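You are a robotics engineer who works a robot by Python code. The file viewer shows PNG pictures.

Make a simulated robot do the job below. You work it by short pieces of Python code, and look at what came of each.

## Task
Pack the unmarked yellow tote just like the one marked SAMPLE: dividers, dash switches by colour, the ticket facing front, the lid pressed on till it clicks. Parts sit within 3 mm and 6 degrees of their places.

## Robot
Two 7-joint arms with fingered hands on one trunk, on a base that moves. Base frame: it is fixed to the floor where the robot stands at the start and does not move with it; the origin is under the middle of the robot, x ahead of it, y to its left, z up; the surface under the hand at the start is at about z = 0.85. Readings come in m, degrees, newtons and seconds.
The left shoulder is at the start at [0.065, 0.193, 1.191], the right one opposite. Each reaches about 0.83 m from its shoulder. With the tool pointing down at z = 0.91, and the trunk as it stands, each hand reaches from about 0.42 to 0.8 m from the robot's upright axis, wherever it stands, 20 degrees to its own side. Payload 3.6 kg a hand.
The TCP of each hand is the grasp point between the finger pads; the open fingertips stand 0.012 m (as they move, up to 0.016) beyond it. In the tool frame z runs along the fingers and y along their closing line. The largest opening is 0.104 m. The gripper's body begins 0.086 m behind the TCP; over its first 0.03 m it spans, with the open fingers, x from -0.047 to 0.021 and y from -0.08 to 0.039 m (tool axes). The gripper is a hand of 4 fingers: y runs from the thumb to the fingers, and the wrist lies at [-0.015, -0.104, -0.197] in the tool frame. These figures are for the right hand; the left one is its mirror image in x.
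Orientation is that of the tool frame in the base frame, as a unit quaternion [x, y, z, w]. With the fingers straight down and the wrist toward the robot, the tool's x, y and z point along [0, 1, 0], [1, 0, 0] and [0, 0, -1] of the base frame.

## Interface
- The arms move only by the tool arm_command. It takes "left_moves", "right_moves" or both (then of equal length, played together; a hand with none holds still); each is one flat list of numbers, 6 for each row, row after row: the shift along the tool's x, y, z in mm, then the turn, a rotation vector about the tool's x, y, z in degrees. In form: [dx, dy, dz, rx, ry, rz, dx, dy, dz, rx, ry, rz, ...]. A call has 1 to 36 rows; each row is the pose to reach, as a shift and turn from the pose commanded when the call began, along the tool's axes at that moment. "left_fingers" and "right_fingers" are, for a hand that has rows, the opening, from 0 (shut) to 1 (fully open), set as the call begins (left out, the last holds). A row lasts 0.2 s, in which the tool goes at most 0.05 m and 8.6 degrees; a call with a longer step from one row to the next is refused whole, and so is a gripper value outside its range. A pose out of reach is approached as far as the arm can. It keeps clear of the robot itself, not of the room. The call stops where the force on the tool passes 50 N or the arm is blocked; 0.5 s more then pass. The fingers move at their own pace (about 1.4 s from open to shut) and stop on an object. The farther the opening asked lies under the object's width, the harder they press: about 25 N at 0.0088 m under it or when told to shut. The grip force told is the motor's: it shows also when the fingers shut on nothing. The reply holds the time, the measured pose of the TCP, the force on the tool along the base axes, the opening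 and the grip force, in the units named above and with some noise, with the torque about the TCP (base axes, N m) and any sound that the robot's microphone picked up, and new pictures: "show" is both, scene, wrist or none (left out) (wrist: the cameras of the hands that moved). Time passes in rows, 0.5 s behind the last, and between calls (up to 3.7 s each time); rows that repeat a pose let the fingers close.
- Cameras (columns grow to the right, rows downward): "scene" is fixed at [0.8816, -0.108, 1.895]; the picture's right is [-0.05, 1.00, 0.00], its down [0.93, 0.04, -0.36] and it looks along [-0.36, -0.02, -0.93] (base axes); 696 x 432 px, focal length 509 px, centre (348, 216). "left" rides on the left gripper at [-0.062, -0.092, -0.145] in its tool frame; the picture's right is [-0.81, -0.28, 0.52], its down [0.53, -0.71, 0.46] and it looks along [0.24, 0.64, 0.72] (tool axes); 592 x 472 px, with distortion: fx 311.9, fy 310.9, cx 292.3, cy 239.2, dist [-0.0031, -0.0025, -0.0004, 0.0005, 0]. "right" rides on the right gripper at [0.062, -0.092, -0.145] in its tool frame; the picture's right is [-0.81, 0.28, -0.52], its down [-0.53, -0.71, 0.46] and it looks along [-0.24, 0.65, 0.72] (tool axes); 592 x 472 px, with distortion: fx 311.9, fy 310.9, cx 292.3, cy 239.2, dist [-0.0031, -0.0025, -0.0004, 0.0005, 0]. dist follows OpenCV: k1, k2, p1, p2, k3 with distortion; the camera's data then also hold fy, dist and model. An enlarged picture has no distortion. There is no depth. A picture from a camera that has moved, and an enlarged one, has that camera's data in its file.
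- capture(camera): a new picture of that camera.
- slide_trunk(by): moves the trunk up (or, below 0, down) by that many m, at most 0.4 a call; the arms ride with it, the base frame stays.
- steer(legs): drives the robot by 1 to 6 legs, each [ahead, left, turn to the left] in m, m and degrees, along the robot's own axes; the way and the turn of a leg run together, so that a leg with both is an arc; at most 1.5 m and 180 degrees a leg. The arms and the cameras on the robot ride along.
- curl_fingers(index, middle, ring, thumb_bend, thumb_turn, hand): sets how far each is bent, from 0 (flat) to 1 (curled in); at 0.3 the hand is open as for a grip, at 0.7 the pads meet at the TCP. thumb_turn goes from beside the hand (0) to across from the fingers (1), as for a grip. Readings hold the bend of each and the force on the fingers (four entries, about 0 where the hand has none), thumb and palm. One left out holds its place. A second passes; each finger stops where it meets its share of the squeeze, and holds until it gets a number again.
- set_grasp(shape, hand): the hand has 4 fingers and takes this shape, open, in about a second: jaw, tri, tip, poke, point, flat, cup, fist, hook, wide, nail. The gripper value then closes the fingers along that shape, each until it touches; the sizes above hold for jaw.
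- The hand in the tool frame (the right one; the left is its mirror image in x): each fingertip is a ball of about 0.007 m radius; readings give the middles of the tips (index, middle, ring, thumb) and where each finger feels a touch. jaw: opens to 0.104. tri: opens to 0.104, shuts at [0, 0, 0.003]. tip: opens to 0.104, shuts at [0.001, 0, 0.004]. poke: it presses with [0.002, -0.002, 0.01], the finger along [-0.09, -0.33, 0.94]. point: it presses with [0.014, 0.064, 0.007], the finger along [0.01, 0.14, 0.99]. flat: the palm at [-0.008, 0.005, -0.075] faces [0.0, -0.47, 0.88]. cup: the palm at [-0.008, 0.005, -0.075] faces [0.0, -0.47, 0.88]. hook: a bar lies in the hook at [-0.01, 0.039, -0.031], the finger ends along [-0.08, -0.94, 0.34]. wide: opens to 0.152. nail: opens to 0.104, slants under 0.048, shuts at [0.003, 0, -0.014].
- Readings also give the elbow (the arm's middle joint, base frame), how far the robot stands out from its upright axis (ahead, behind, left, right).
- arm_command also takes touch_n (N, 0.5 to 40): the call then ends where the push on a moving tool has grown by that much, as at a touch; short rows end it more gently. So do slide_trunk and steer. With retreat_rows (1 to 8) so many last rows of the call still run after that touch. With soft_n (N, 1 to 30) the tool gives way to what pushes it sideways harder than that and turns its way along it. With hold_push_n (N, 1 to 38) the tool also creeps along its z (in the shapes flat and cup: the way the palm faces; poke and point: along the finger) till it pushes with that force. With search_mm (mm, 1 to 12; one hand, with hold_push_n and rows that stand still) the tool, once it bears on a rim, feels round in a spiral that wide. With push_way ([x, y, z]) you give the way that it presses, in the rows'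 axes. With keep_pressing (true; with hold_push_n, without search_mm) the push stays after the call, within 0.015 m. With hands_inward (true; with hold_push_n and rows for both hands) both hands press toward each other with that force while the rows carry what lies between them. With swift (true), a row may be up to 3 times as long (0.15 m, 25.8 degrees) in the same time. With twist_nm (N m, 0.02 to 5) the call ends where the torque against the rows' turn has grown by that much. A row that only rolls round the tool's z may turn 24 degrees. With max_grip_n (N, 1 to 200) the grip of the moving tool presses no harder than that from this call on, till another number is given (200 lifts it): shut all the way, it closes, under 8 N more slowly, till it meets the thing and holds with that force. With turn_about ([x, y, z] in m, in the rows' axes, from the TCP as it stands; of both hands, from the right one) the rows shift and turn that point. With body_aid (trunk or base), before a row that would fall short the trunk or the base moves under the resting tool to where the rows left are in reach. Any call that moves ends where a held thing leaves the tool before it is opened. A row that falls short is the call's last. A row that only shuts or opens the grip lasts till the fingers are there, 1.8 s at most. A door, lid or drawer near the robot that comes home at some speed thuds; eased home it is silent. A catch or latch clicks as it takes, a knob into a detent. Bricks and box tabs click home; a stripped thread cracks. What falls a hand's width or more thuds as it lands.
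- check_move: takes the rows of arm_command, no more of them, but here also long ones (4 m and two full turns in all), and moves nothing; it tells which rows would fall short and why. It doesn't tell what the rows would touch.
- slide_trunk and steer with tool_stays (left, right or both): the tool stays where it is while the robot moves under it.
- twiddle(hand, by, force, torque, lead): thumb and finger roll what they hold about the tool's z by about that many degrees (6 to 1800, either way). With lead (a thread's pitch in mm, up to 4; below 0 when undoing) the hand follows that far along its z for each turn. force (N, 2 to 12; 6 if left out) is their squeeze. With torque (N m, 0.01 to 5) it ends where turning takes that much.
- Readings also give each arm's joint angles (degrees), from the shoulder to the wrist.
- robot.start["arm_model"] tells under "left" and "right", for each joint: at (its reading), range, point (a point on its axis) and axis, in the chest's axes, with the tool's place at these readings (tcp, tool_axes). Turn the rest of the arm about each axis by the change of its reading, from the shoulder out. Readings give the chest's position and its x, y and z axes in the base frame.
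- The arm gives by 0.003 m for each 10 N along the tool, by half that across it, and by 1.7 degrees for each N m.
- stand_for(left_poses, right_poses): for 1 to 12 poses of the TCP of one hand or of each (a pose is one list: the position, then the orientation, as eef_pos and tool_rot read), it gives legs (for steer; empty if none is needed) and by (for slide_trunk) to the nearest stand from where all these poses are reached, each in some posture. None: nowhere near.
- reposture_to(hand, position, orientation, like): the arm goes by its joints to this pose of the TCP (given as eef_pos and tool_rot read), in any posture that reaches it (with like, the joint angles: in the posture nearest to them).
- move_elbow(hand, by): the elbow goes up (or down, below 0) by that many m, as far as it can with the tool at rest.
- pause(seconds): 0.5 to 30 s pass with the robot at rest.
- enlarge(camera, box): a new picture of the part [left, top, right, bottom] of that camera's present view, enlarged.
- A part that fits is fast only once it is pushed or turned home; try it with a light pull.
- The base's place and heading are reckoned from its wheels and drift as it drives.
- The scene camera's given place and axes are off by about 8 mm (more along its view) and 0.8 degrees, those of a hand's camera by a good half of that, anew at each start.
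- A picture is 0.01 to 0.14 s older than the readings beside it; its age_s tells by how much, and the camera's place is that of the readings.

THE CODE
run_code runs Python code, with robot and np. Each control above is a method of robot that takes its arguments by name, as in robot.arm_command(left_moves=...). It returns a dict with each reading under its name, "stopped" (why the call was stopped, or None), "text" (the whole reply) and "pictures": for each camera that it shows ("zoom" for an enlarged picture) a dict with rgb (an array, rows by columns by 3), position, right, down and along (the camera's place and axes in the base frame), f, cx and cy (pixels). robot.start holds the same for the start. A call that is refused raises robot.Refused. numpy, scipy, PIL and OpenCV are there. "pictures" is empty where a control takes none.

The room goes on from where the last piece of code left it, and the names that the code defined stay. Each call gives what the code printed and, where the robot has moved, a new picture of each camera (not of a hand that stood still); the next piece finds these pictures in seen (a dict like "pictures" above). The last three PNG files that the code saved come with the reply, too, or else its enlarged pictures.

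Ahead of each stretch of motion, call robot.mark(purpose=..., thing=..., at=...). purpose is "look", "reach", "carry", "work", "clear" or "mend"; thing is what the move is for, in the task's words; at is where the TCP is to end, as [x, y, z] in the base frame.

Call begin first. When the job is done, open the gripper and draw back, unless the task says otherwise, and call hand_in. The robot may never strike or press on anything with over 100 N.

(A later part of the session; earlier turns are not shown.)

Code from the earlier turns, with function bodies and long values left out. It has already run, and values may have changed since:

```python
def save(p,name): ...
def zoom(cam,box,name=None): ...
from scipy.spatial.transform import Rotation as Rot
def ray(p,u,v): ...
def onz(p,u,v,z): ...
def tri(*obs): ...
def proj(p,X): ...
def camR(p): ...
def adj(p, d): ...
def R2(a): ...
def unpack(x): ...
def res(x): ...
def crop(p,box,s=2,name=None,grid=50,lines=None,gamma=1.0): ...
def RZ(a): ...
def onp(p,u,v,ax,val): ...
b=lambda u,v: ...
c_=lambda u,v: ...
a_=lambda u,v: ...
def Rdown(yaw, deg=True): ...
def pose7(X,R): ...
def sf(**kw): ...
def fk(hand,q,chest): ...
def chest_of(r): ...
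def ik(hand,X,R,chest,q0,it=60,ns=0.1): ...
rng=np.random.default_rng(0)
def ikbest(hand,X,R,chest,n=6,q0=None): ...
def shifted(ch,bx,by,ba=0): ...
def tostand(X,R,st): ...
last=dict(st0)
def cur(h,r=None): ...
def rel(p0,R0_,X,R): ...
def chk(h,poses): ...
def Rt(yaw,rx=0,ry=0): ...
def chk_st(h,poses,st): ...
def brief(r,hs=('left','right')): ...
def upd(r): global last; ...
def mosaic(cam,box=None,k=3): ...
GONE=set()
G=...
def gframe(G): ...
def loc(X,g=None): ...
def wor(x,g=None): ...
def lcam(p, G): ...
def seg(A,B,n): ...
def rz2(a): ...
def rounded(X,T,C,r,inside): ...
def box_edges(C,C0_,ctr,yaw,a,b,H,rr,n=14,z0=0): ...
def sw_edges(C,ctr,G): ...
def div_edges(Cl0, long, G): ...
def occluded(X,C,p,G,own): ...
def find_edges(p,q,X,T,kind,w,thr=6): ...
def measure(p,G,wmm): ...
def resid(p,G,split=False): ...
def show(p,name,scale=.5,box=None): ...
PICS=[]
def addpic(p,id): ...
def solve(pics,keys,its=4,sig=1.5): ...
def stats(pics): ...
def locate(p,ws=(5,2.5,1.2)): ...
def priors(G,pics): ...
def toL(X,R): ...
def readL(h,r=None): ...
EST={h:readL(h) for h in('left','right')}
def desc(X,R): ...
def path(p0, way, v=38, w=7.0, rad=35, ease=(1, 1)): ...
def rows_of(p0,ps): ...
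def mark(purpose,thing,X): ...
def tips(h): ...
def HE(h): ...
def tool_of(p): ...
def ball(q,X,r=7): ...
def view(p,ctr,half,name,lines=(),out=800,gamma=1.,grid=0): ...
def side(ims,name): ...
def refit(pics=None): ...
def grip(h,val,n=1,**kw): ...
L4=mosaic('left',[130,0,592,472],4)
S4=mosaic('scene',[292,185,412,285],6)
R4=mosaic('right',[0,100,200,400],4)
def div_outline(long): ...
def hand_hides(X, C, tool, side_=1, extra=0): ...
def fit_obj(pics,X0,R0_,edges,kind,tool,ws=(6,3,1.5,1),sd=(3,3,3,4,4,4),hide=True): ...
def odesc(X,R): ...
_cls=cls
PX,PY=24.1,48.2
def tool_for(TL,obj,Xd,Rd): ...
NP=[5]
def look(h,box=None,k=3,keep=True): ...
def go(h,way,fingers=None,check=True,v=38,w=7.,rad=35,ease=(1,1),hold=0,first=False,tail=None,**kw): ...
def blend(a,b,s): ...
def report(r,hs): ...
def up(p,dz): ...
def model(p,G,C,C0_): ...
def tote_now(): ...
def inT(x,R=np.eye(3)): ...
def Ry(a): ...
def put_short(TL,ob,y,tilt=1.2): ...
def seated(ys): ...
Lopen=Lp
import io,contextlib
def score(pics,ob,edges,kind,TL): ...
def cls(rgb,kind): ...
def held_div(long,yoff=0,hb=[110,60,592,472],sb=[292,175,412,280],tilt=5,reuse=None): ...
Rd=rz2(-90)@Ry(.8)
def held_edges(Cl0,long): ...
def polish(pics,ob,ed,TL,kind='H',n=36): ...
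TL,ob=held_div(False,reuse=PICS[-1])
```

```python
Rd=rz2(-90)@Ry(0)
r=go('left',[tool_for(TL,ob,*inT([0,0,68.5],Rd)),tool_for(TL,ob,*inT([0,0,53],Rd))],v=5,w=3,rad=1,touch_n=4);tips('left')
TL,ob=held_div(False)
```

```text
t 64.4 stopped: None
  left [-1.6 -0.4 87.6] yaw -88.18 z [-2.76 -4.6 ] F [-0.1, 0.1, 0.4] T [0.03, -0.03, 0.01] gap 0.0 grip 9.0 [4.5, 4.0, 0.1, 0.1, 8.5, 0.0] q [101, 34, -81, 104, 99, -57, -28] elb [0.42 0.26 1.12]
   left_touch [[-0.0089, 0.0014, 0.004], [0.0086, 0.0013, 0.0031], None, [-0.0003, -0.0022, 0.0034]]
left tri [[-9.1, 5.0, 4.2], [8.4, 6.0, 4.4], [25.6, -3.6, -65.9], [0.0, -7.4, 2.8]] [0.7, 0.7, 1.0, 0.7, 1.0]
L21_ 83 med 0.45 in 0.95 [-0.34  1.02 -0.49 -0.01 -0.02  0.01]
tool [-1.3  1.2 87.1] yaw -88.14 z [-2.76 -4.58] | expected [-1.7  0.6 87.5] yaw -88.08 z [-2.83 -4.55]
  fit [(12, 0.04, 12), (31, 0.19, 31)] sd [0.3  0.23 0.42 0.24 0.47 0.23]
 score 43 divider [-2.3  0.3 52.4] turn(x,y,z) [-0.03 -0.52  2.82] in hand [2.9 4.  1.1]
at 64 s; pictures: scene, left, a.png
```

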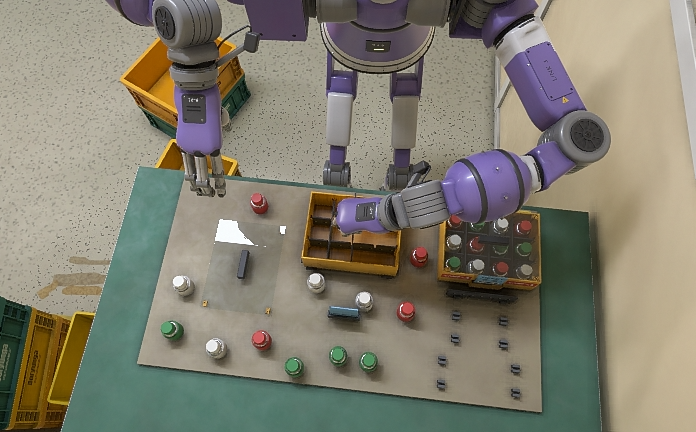

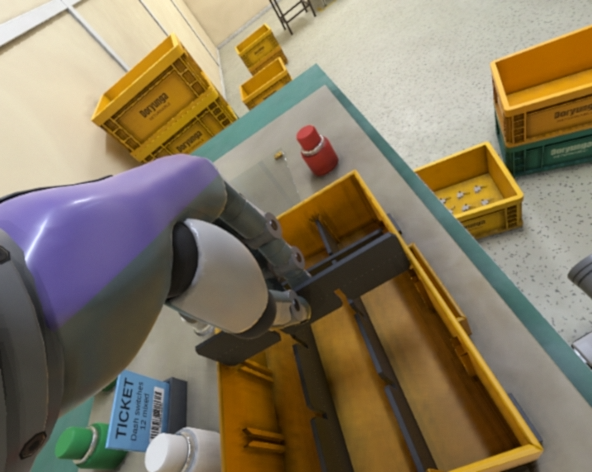

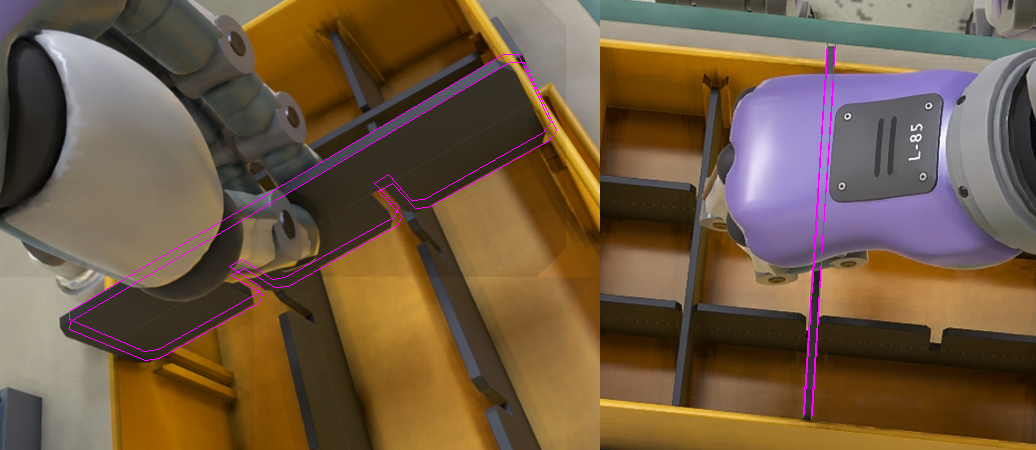

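```python
ob=(np.array([0.6,0.45,52.8]),ob[1])
r=go('left',[tool_for(TL,ob,*inT([0,0,51.5],Rd)),tool_for(TL,ob,*inT([0,0,0],Rd))],v=4.5,w=2,rad=1,touch_n=5);tips('left')
TL=seated([0])
```

```text
t 68.2 stopped: stopped in row 15 (left hand): the force on the tool changed by as much as was asked; the commanded pose now lies on the row's line, as far along as the tool got
  left [-0.6  0.3 37.3] yaw -90.48 z [-2.99 -3.98] F [0.3, -0.2, 1.8] T [0.02, -0.01, 0.04] gap 0.0 grip 9.2 [4.8, 4.8, 0.0, 0.0, 9.8, 0.0] q [96, 32, -82, 100, 97, -55, -35] elb [0.42 0.25 1.1 ]
   left_touch [[-0.0091, 0.0017, 0.0038], [0.009, 0.0005, 0.0036], None, [0.0012, -0.0014, 0.0023]]
left tri [[-9.1, 5.0, 4.2], [9.1, 5.5, 3.2], [25.6, -3.6, -65.9], [0.0, -7.4, 2.8]] [0.7, 0.7, 1.0, 0.7, 1.0]
L22_ 81 med 0.54 in 0.86 [-0.3   0.01  0.67  0.03 -0.01  0.  ]
tool [-0.7  1.  37.6] yaw -90.42 z [-2.97 -4.  ]
at 68 s; pictures: scene, left, a.png
```

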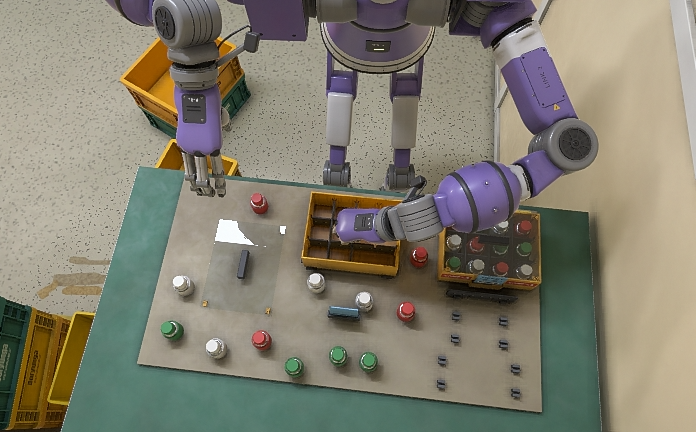

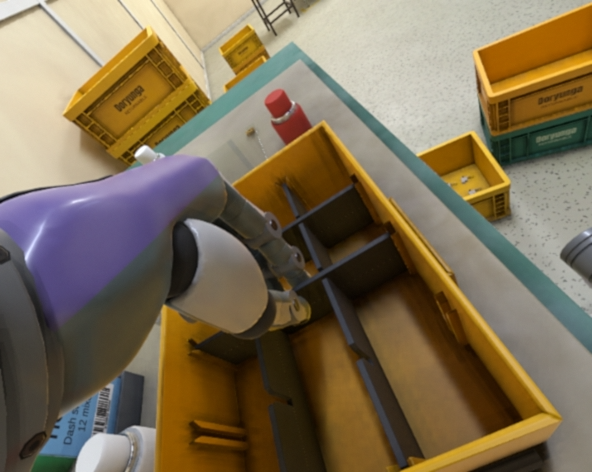

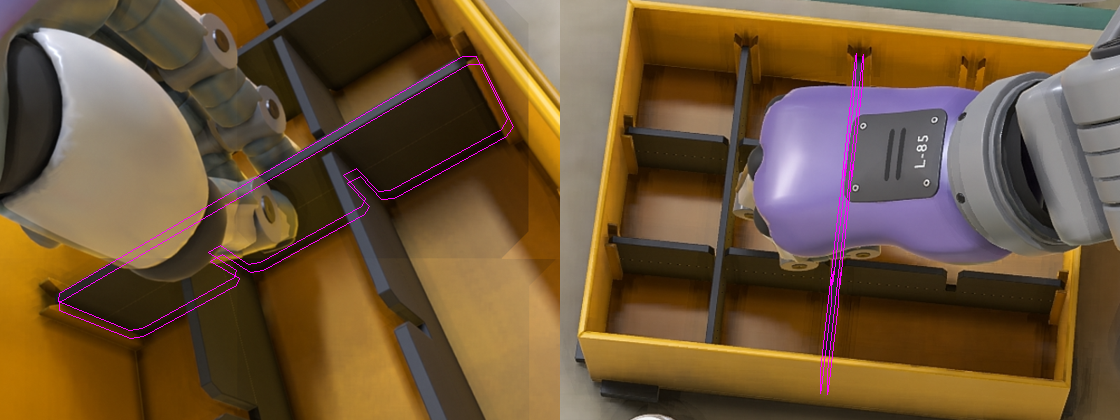

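```python
TLseat=TL
q=lcam(L4,G);T4=tool_of(L4);print(proj(q,T4[0]))
side([crop(q,(380,760,820,1400),1.2,grid=50),crop(lcam(R4,G),(0,300,360,640),1.8,grid=50),crop(lcam(S4,G),(200,180,480,380),1.6,grid=50)],'a.png')
```

```text
[ 649.8057 1191.6154]
at 68 s; pictures: a.png
```

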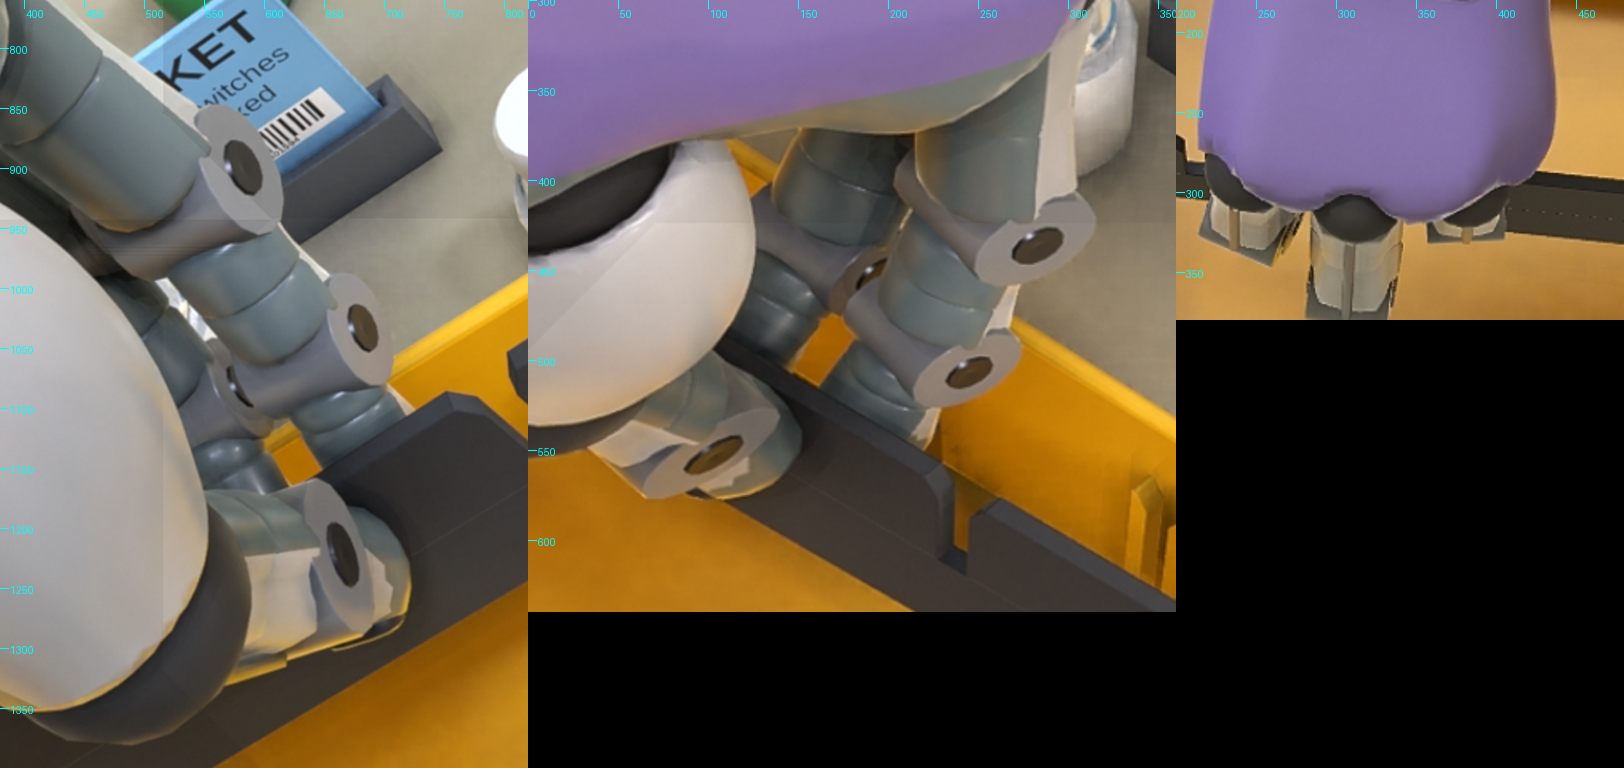

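```python
qa,qb=lcam(L4,G),lcam(R4,G)
def toolpt(a,b):
    X,e=tri((qa,380+a[0]/1.2-.5,760+a[1]/1.2-.5),(qb,(b[0]-528)/1.8-.5,300+b[1]/1.8-.5));return ((X-T4[0])@T4[1]).round(1),round(e[0]/1000,2)
print('index PIP disc',toolpt((243,168),(1037,246)));print('index DIP disc',toolpt((363,328),(969,371)));print('thumb IP disc',toolpt((343,555),(714,454)))
print('middle DIP disc',toolpt((243,385),(872,272)) )
print('index PIP other end',toolpt((100,240),(905,185)),'index DIP other end',toolpt((235,390),(858,310)))
# does the sample's rim stay in view of the hand camera for a given tilt?
q=lcam(Lopen,G);To=tool_of(Lopen);ls=[]
for th in(0,10,17,24):
    R=Rt(0,th);X=np.array([G['D1x'],G['D1y']-44,33.5])
    rim=np.array([[G['sx']+G['a'],y,G['H']] for y in(186,300)])
    ls.append((rim-X)@R@To[1].T+To[0])
    if th==17: ls.append((np.array([[76,254,65],[76,254,82],[76,310,82]])-X)@R@To[1].T+To[0])
view(Lopen,To[0]+[0,20,20],(330,300),'a.png',ls,700)
```

```text
index PIP disc (array([-19.2,  21.6, -35.6]), np.float64(0.05))
index DIP disc (array([-17.2,  12.5, -11.6]), np.float64(0.15))
thumb IP disc (array([ -8.1, -16.2, -17.5]), np.float64(0.09))
middle DIP disc (array([ 2.7, 19.3, -6.4]), np.float64(0.46))
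index PIP other end (array([ -6.6,  14.1, -45.9]), np.float64(1.08)) index DIP other end (array([ -4.3,   8.2, -20. ]), np.float64(1.16))
at 68 s; pictures: a.png
```

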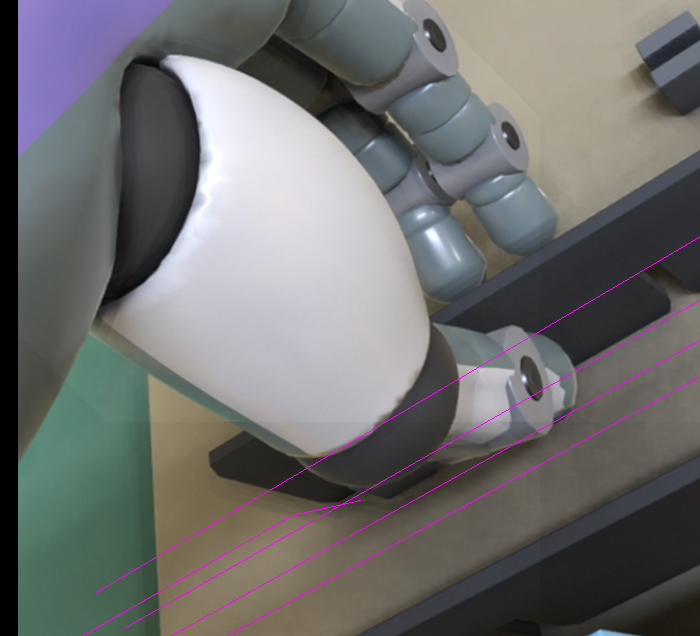

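```python
TL=TLseat;EST['left']=TL
XD1=np.array([G['D1x']+.6,G['D1y']-45.5,33.]);RD1=Rt(0,18)
mark('clear','second short divider',TL[0]+[0,0,55])
r=go('left',[(TL[0]+[0,3,55],TL[1])],fingers=0.125,first=True,v=25)
mark('reach','last short divider',XD1)
r=go('left',[(np.array([75,110,122.]),Rt(-45,8)),(XD1+[6,0,88],RD1),(XD1+[1,0,26],RD1)],rad=35)
Lp=look('left',[140,100,592,472],3);TL=tool_of(Lp);print('tool',desc(*TL),last['stands out'])
view(Lp,TL[0]+[0,0,-10],(300,225),'a.png',[],600)
```

```text
t 70.5 stopped: None
  left [-1.9  4.8 91.8] yaw -90.37 z [-2.98 -3.98] F [0.5, 0.1, -0.2] T [-0.02, 0.02, -0.01] gap 0.012 grip 0.1 [0.0, 0.0, 0.0, 0.0, 0.0, 0.0] q [100, 33, -79, 103, 100, -60, -31] elb [0.42 0.26 1.12]
t 74.4 stopped: None
  left [102.4 227.9  60.4] yaw 0.02 z [-17.54   0.33] F [-0.2, -0.7, 0.6] T [-0.01, 0.02, 0.02] gap 0.012 grip 0.0 [0.0, 0.0, 0.0, 0.1, 0.0, 0.0] q [110, 46, -90, 94, 71, -73, 47] elb [0.39 0.31 1.16]
L23_ 88 med 0.82 in 0.82 [-0.11  0.74  0.38  0.08 -0.05  0.04]
tool [103.  228.   60.1] yaw -0.05 z [-17.63   0.4 ] [0.622, 0.26, 0.463, 0.539]
at 74 s; pictures: scene, left, a.png
```

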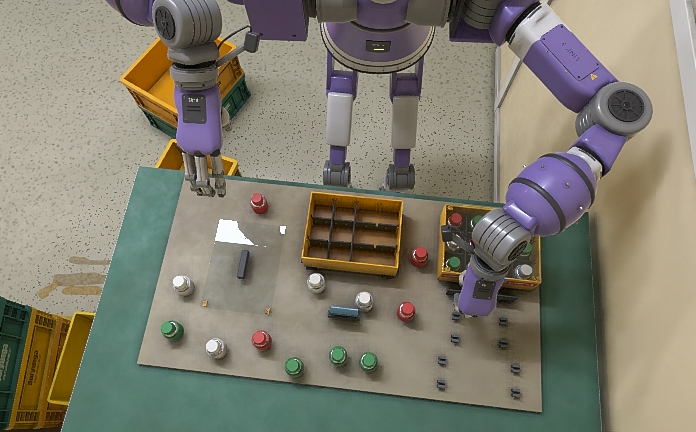

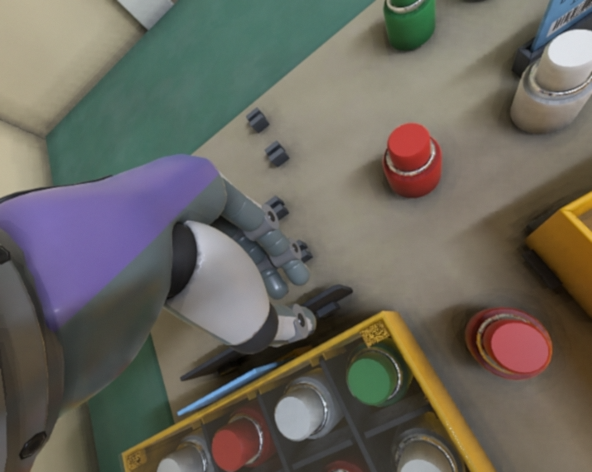

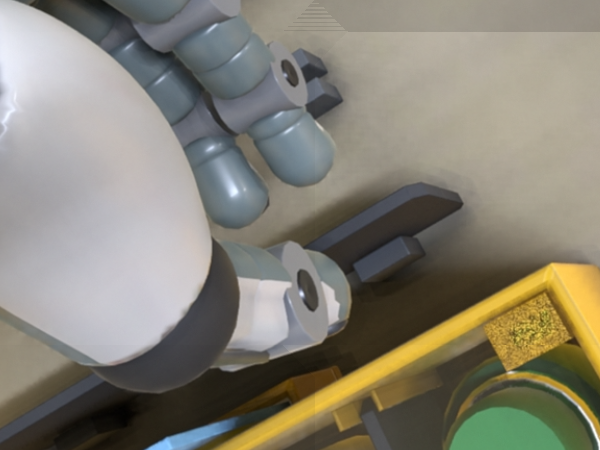

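```python
EST['left']=TL
r=go('left',[(XD1,RD1)],v=5,touch_n=3)
if not r['stopped']:
    r=grip('left',0,max_grip_n=9)
Lp=look('left',[140,100,592,472],3);TL=tool_of(Lp);print('tool',desc(*TL))
view(Lp,TL[0],(300,225),'a.png',[],600)
```

```text
t 76.3 stopped: None
  left [100.  230.5  32.3] yaw -0.31 z [-17.69  -0.12] F [-0.8, 0.5, 0.6] T [0.04, -0.01, -0.02] gap 0.012 grip 0.1 [0.0, 0.0, 0.1, 0.0, 0.1, 0.0] q [106, 46, -90, 93, 69, -70, 47] elb [0.39 0.32 1.15]
t 77.6 stopped: None
  left [100.5 230.4  32.4] yaw -0.33 z [-17.46  -0.19] F [1.8, -1.1, -0.3] T [-0.03, -0.01, 0.0] gap 0.0002 grip 8.7 [4.6, 4.2, 0.0, 0.0, 7.7, 0.1] q [106, 46, -90, 93, 69, -70, 47] elb [0.39 0.32 1.15]
   left_mean force [0.52, -0.18, 0.21]
   left_touch [[-0.0082, 0.003, 0.0049], [0.0085, 0.002, 0.0046], None, [0.0, -0.0011, 0.0011]]
   right_mean force [0.03, 0.09, 0.09]
left tri [[-7.8, 8.1, 3.4], [8.7, 6.9, 4.0], [24.8, -6.0, -58.4], [0.3, -5.6, 3.2]] [0.69, 0.7, 0.98, 0.7, 1.0]
L24_ 75 med 1.22 in 0.65 [ 0.41  0.01 -0.78  0.   -0.06 -0.07]
tool [100.9 229.4  33.4] yaw -0.35 z [-17.51  -0.12]
at 78 s; pictures: scene, left, a.png
```

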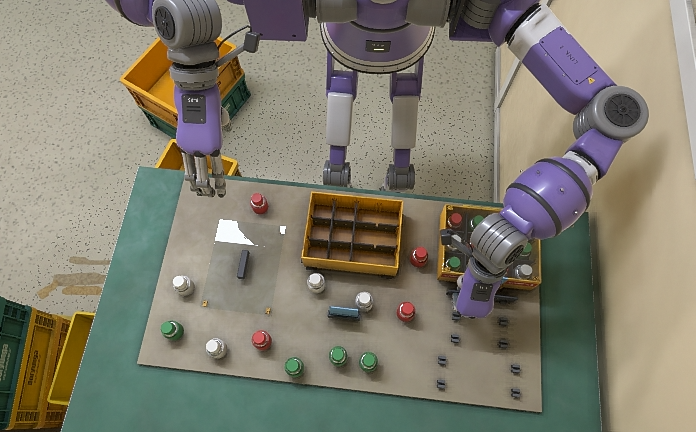

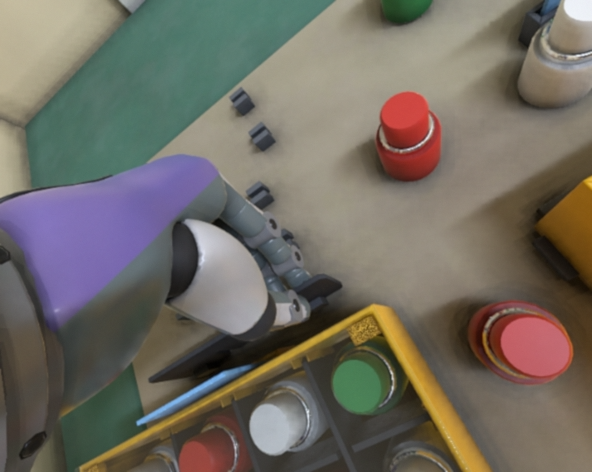

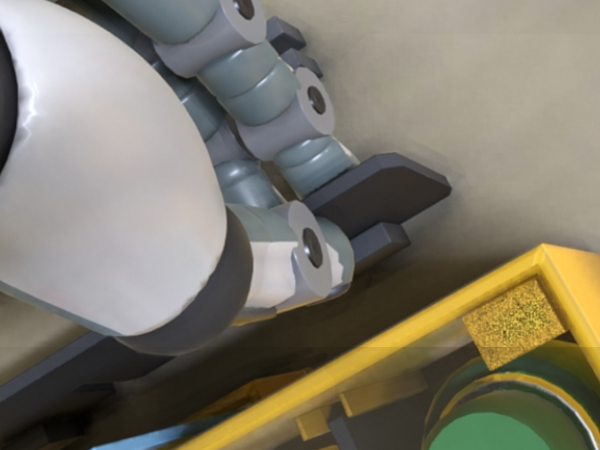

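```python
EST['left']=TL;GONE.add('D1')
mark('carry','last short divider',[-45,48,37])
r=go('left',[(TL[0]+[0,0,28],TL[1]),(TL[0]+[10,0,98],TL[1]),(np.array([60,120,132.]),Rt(-45,10)),(np.array([-45,49,112.]),Rt(-89.7,4))],rad=35,v=30,w=6);tips('left')
TL,ob=held_div(False,yoff=45.5,tilt=-3)
```

```text
t 82.3 stopped: None
  left [-45.3  48.8 111.4] yaw -89.33 z [-0.16  4.12] F [-0.2, 0.3, 0.0] T [0.0, 0.0, 0.01] gap 0.0 grip 9.0 [3.9, 4.2, 0.1, 0.0, 8.0, 0.1] q [107, 41, -81, 118, 95, -64, -19] elb [0.4  0.3  1.15]
   left_touch [[-0.0088, 0.0014, 0.0039], [0.0078, 0.0016, 0.0032], None, [0.0008, -0.0008, 0.0022]]
left tri [[-8.4, 6.4, 3.5], [7.7, 8.0, 3.9], [25.7, -4.5, -65.0], [0.3, -5.6, 3.2]] [0.7, 0.7, 1.0, 0.7, 1.0]
L25_ 82 med 0.47 in 0.91 [-0.52  1.01 -0.43 -0.    0.05  0.  ]
tool [-45.   50.3 112.2] yaw -89.33 z [-0.25  4.15] | expected [-45.1  48.9 111.7] yaw -89.51 z [-0.09  4.06]
  fit [(14, 0.07, 14), (50, 0.1, 50)] sd [0.2  0.1  0.5  0.17 0.4  0.08]
 score 63 divider [-0.5 50.4 76.9] turn(x,y,z) [-2.18  1.99 -0.23] in hand [-1.9 -2.2 -1. ]
at 82 s; pictures: scene, left, a.png
```

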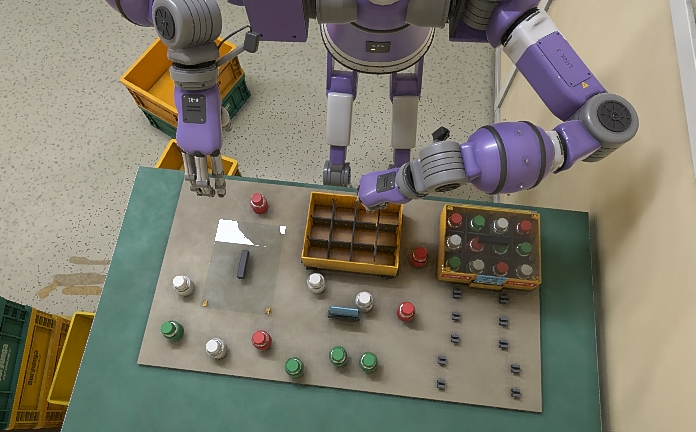

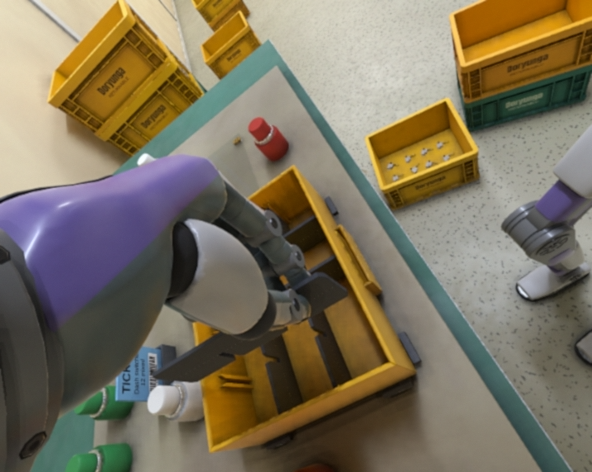

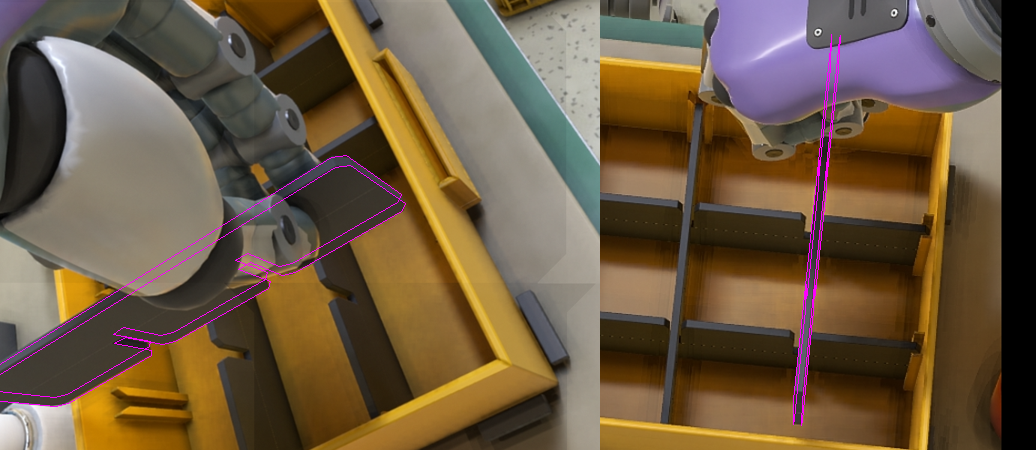

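```python
Rd=rz2(-90)@Ry(0)
r=go('left',[tool_for(TL,ob,*inT([0,PY,69],Rd)),tool_for(TL,ob,*inT([0,PY,53],Rd))],v=5,w=3,rad=1,touch_n=4);tips('left')
TL,ob=held_div(False,yoff=45.5,tilt=-1)
```

```text
t 84.3 stopped: None
  left [-45.9  47.7  86. ] yaw -88.82 z [2.08 2.27] F [1.0, -0.8, 0.3] T [0.02, 0.01, -0.01] gap 0.0 grip 8.9 [3.9, 4.1, 0.0, 0.0, 8.1, 0.1] q [103, 43, -83, 120, 90, -59, -20] elb [0.39 0.3  1.14]
   left_touch [[-0.0098, 0.0025, 0.0039], [0.008, 0.0021, 0.0042], None, [0.0002, -0.0012, 0.0029]]
left tri [[-9.0, 7.2, 3.1], [7.7, 8.0, 3.9], [25.7, -4.5, -65.0], [0.3, -5.6, 3.2]] [0.7, 0.7, 1.0, 0.7, 1.0]
L26_ 87 med 0.44 in 0.79 [-0.74  1.3   0.07 -0.04  0.07 -0.02]
tool [-45.4  49.   86.3] yaw -88.69 z [2.02 2.25] | expected [-45.7  48.5  86.3] yaw -88.75 z [1.99 2.22]
  fit [(11, 0.26, 10), (48, 0.2, 48)] sd [0.24 0.13 4.19 0.18 0.55 0.12]
 score 58 divider [ 0.5 49.1 54.8] turn(x,y,z) [0.19 1.42 0.24] in hand [-1.8 -0.8 -1.1]
at 84 s; pictures: scene, left, a.png
```

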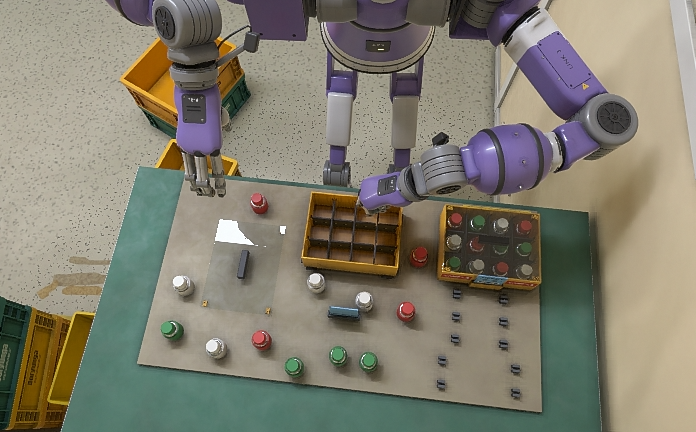

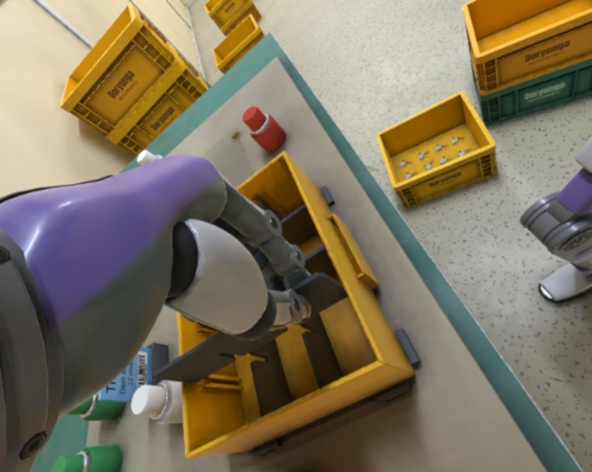

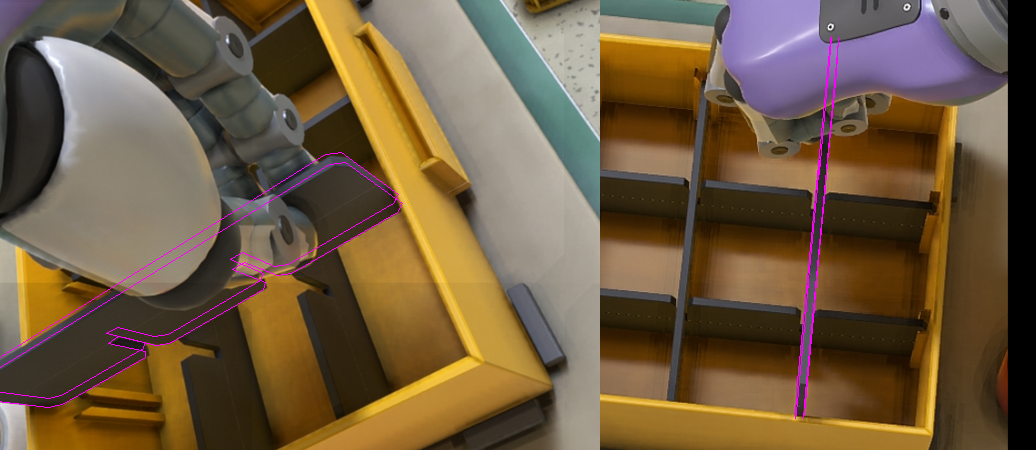

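```python
ob=(np.array([0.4,49.1,51.8]),ob[1]);Rd=rz2(-90)@Ry(.7)
r=go('left',[tool_for(TL,ob,*inT([0,PY+.2,48],Rd)),tool_for(TL,ob,*inT([0,PY+.2,-.5],Rd))],v=4.5,w=2,rad=1,touch_n=5);tips('left')
TL=seated([PY])
```

```text
t 86.2 stopped: stopped in row 7 (left hand): the force on the tool changed by as much as was asked; the commanded pose now lies on the row's line, as far along as the tool got
  left [-45.4  48.4  70.7] yaw -88.72 z [1.53 1.67] F [0.3, 0.8, -1.4] T [0.01, -0.03, 0.0] gap 0.001 grip 9.1 [3.6, 4.6, 0.0, 0.1, 8.0, 0.0] q [101, 43, -84, 119, 89, -58, -21] elb [0.39 0.3  1.13]
   left_touch [[-0.0083, 0.0008, 0.0029], [0.0081, 0.0011, 0.0023], None, [-0.0013, -0.0026, 0.0026]]
left tri [[-9.3, 6.0, 2.9], [8.6, 6.4, 2.7], [25.7, -4.5, -65.0], [-0.6, -6.7, 2.7]] [0.7, 0.71, 1.0, 0.7, 1.0]
L27_ 72 med 0.68 in 0.85 [-0.59 -0.02 -0.32 -0.08  0.08  0.05]
tool [-45.7  48.4  68.7] yaw -88.70 z [1.57 1.68]
at 86 s; pictures: scene, left, a.png
```

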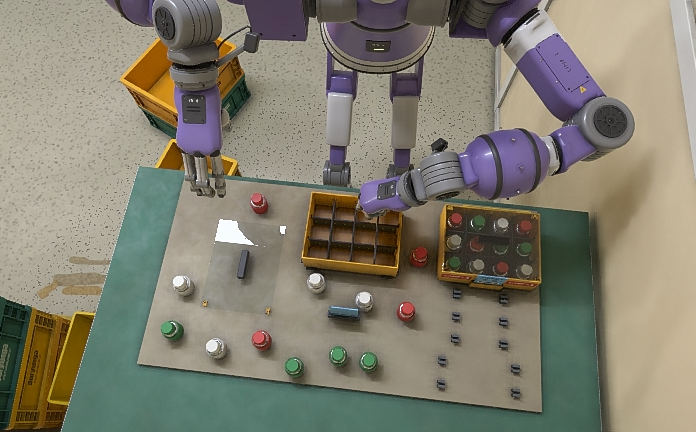

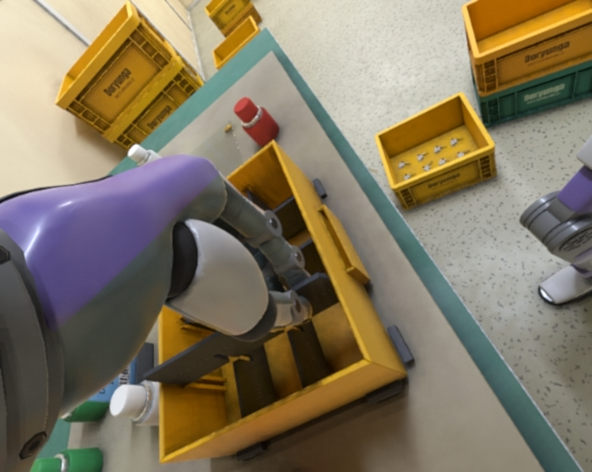

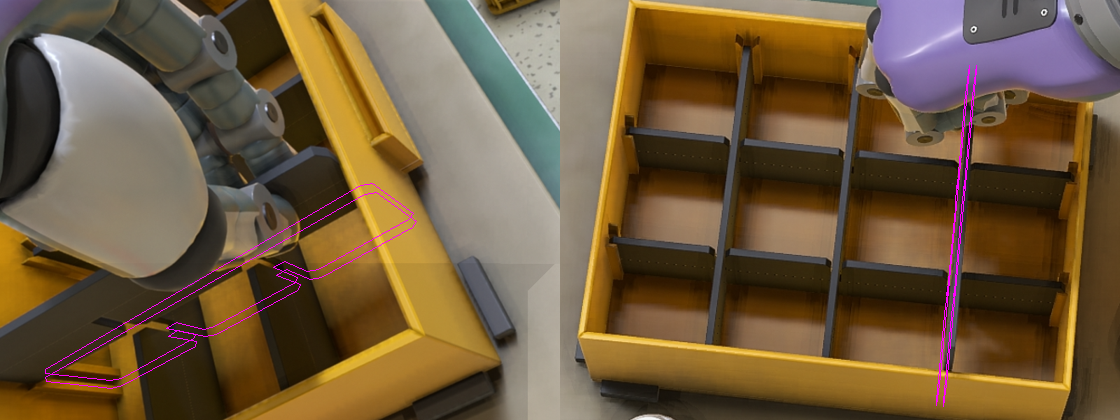

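```python
Lp=mosaic('left',[100,220,400,440],5);Lp['id']=PICS[-1]['id']
for a in('position','right','down','along'): Lp[a]=PICS[-1][a]
Sp=mosaic('scene',[330,190,412,280],6)
ed=lambda C:held_edges(C,False)
s,ob,txt=polish([Lp,Sp],(np.array([0.5,48.8,36]),rz2(-90)@Rot.from_euler('x',2,degrees=True).as_matrix()),ed,TL)
print(txt,s,odesc(ob[0],rz2(90)@ob[1]))
ol=[o@ob[1].T+ob[0] for o in div_outline(False)]
side([view(Lp,ob[0]+[0,0,25],(650,450),None,ol,900,gamma=.65),view(Sp,ob[0]+[0,0,20],(130,230),None,ol,350,gamma=.7)],'a.png')
```

```text
fit [(2, 0.11, 2), (43, 0.15, 42)] sd [1.61 0.14 3.97 0.19 2.77 0.13]
 47 [ 1.4 49.2 38.9] turn(x,y,z) [ 2.87 -0.3   0.72]
at 86 s; pictures: a.png
```

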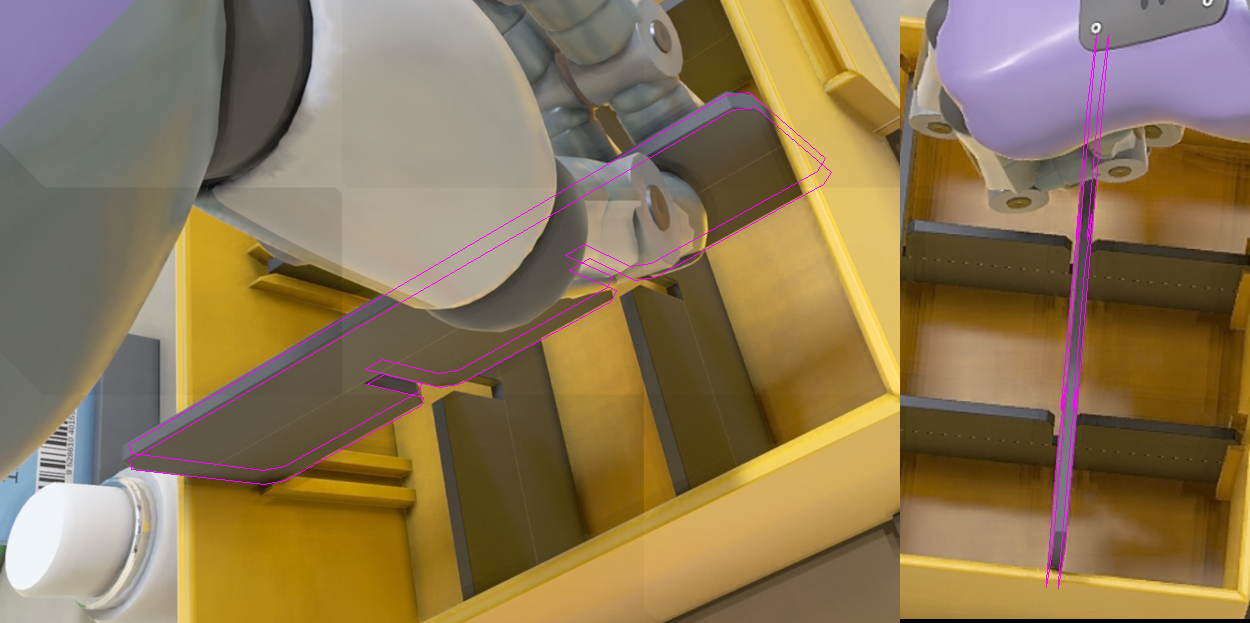

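```python
Lz=mosaic('left',[160,340,260,420],6);Lz['id']=PICS[-1]['id']
for a in('position','right','down','along'): Lz[a]=PICS[-1][a]
rb=[]
for s in(1,-1):
    for x in(67,71):
        rb.append(np.array([inT([x,PY+s*y,z])[0] for y,z in[(2.2,2.7),(2.2,42.2),(4.9,47.5),(4.9,2.7)]]))
view(Lz,np.array([66,49,35]),(210,150),'a.png',rb,1000,gamma=.65)
```

```text
at 86 s; pictures: a.png
```

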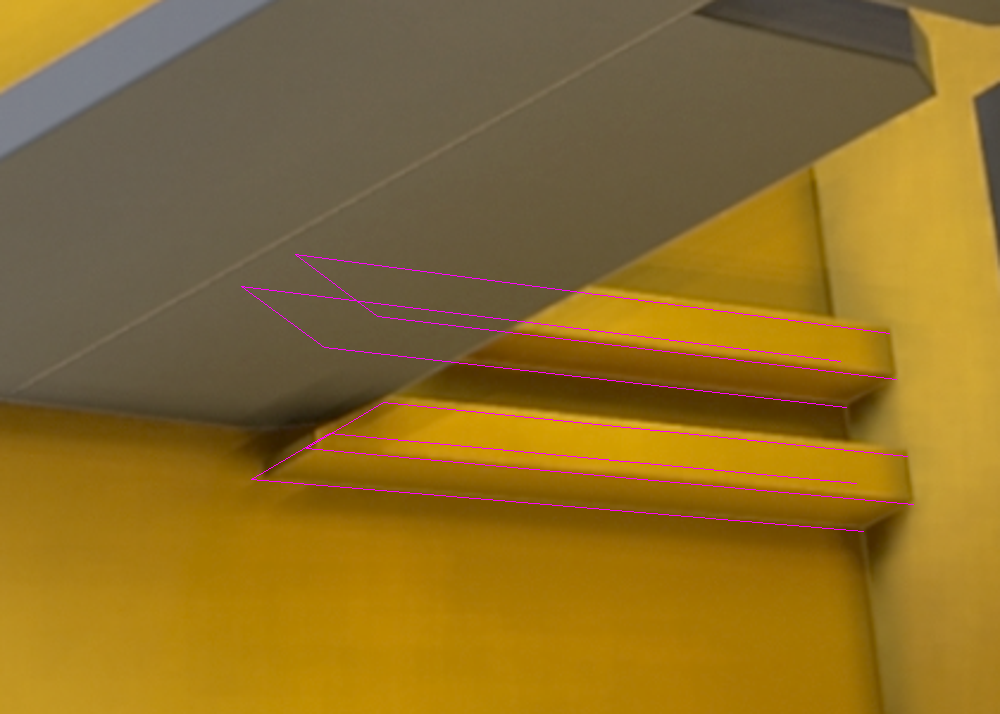

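```python
mark('mend','last short divider',TL[0]+[0,0,8])
EST['left']=TL
Rn=rz2(-.3)@Ry(1.8)
r=go('left',[(TL[0]+[-.3,-.3,8],Rn@TL[1])],v=4,w=2);tips('left')
Lp=look('left',[100,60,592,472],3);TL=tool_of(Lp);print(desc(*TL))
Lz=mosaic('left',[100,220,400,440],5);Lz['id']=Lp['id']
for a in('position','right','down','along'): Lz[a]=Lp[a]
Sp=mosaic('scene',[330,190,412,280],6)
def cls(rgb,kind):
    r,g,b=rgb[...,0],rgb[...,1],rgb[...,2]
    if kind=='H': return ((rgb.max(-1)<112)&(b>=.62*r)&(g<1.2*r+3))|((rgb.max(-1)<135)&(b>=1.04*r)&(g<1.2*r+3))
    if kind=='I': return (rgb.max(-1)<120)&(b>=.38*r)&(g>.78*r)&(g<1.2*r+3)
    return _cls(rgb,kind)
s,ob,txt=polish([Lz,Sp],(np.array([0.3,48.8,42]),rz2(-90)),ed,TL,kind='I')
print(txt,s,odesc(ob[0],rz2(90)@ob[1]))
ol=[o@ob[1].T+ob[0] for o in div_outline(False)]
side([view(Lz,ob[0]+[0,0,25],(650,450),None,ol,900,gamma=.65),view(Sp,ob[0]+[0,0,20],(130,230),None,ol,350,gamma=.7)],'a.png')
```

```text
t 87.4 stopped: None
  left [-45.4  47.9  76.6] yaw -88.86 z [0.06 1.38] F [0.7, -0.1, -1.4] T [-0.01, 0.01, 0.01] gap 0.0016 grip 9.2 [4.3, 3.9, 0.1, 0.1, 8.0, 0.0] q [101, 43, -83, 118, 91, -59, -22] elb [0.4  0.3  1.13]
   left_touch [[-0.009, 0.0004, 0.0036], [0.0089, 0.0013, 0.0027], None, [-0.0013, -0.0022, 0.0034]]
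left tri [[-9.3, 6.0, 2.9], [8.6, 6.4, 2.7], [25.7, -4.5, -65.0], [-0.6, -6.7, 2.7]] [0.7, 0.7, 1.0, 0.7, 1.0]
L28_ 66 med 0.95 in 0.74 [-0.79  1.56 -0.46  0.01  0.09 -0.03]
[-45.   48.3  76.7] yaw -88.84 z [-0.05  1.41]
  fit [(2, 0.08, 2), (44, 0.16, 40)] sd [1.75 0.15 3.91 0.2  2.98 0.11]
 43 [ 0.5 48.9 43.4] turn(x,y,z) [-0.84  0.01  0.9 ]
at 87 s; pictures: scene, left, a.png
```

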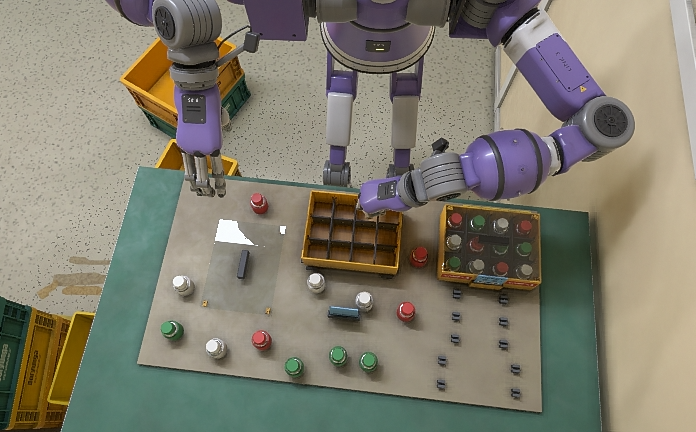

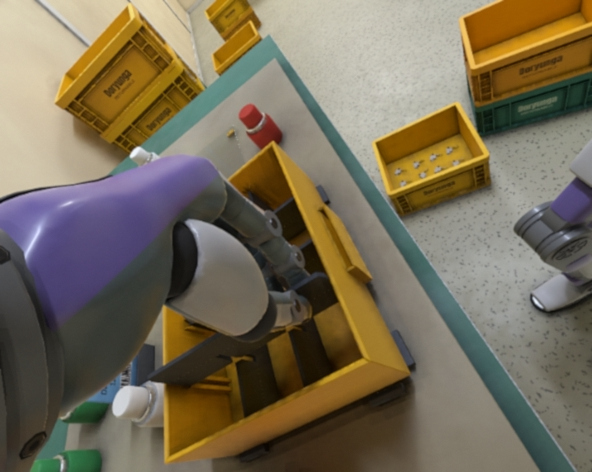

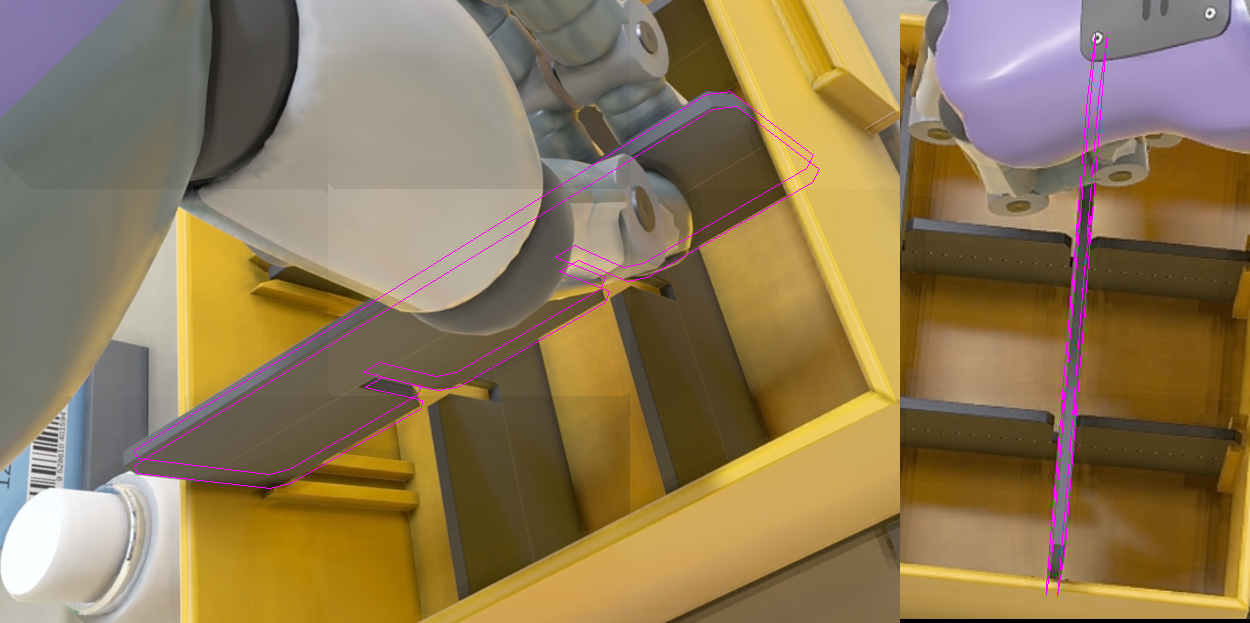

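```python
def tote6(pics):
    ed=lambda C:box_edges(C,C,np.zeros(3),0,G['a'],G['b'],G['H'],G['rr'])
    o=fit_obj(pics,np.array([G['tx'],G['ty'],0.]),rz2(G['ta']),ed,'T',None,ws=(6,4,2,1),sd=(4,4,4,4,4,4),hide=False);print('tote',odesc(*o));return o
Lp['skip']=['T'];locate(Lp);stats([Lp]);TL=tool_of(Lp);print(desc(*TL))
Sp=mosaic('scene',[292,178,412,288],6)
to=tote6([Lp,Sp])
view(Lp,np.array([-60,60,20]),(450,330),'a.png',[],800,gamma=.7)
```

```text
L28_ 44 med 0.94 in 0.98 [-0.73  0.52 -0.71  0.01  0.1  -0.02]
[-44.9  47.3  76.5] yaw -88.84 z [-0.06  1.41]
  fit [(29, 0.55, 21), (40, 0.19, 40)] sd [0.12 0.15 0.14 0.16 0.23 0.07]
tote [-2.5  0.6  5. ] turn(x,y,z) [0.09 3.8  0.22]
at 87 s; pictures: a.png
```

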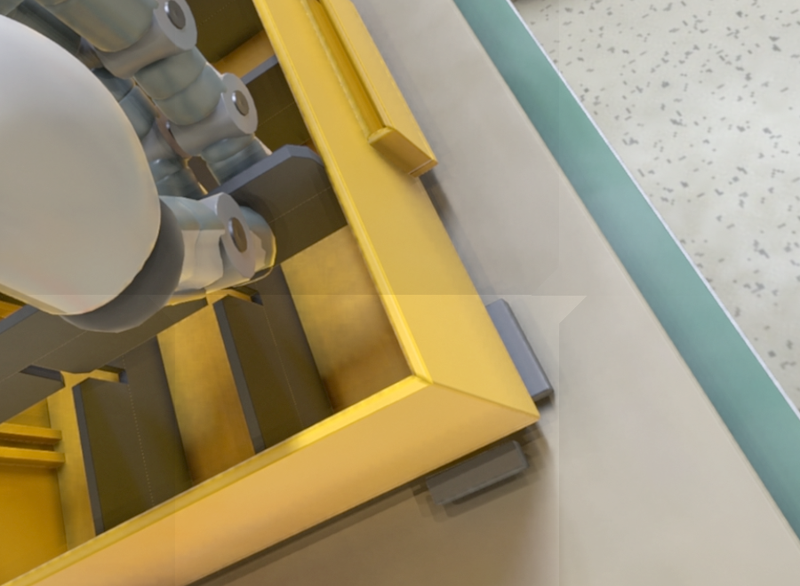

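```python
EST['left']=TL
mark('mend','yellow tote',TL[0]+[0,0,-8])
r=go('left',[(TL[0]+[2.6,0,-1],TL[1]),(TL[0]+[1.8,0.1,-4.5],Ry(-.7)@TL[1]),(TL[0]+[0,0.3,-8.5],Ry(-1.5)@TL[1])],v=2,w=1,rad=1,touch_n=4);tips('left')
Lp=mosaic('left',[100,60,592,472],3);NP[0]+=1;addpic(Lp,'L%d_'%NP[0]);Lp['skip']=['T'];locate(Lp);TL=tool_of(Lp);print(desc(*TL))
Sp=mosaic('scene',[292,178,412,288],6)
to=tote6([Lp,Sp])
view(Lp,np.array([-60,60,20]),(450,330),'a.png',[],600,gamma=.7)
```

```text
t 89.2 stopped: None
  left [-46.8  46.7  69.4] yaw -88.85 z [1.08 1.65] F [-0.2, -0.1, 0.4] T [0.02, -0.04, -0.03] gap 0.0002 grip 9.2 [3.7, 4.1, 0.1, 0.0, 8.2, 0.1] q [100, 43, -83, 118, 89, -58, -22] elb [0.4  0.31 1.13]
   left_touch [[-0.0091, 0.0012, 0.003], [0.009, 0.0014, 0.0031], None, [0.0004, -0.002, 0.0033]]
left tri [[-9.3, 6.0, 2.9], [8.6, 6.4, 2.7], [25.7, -4.5, -65.0], [-0.2, -6.3, 3.3]] [0.7, 0.7, 1.0, 0.7, 1.0]
[-45.7  47.6  68.7] yaw -88.92 z [1.05 1.57]
  fit [(30, 0.69, 20), (40, 0.2, 40)] sd [0.15 0.15 0.12 0.16 0.26 0.08]
tote [0.3 0.  0.1] turn(x,y,z) [-0.14  0.07 -0.39]
at 89 s; pictures: scene, left, a.png
```

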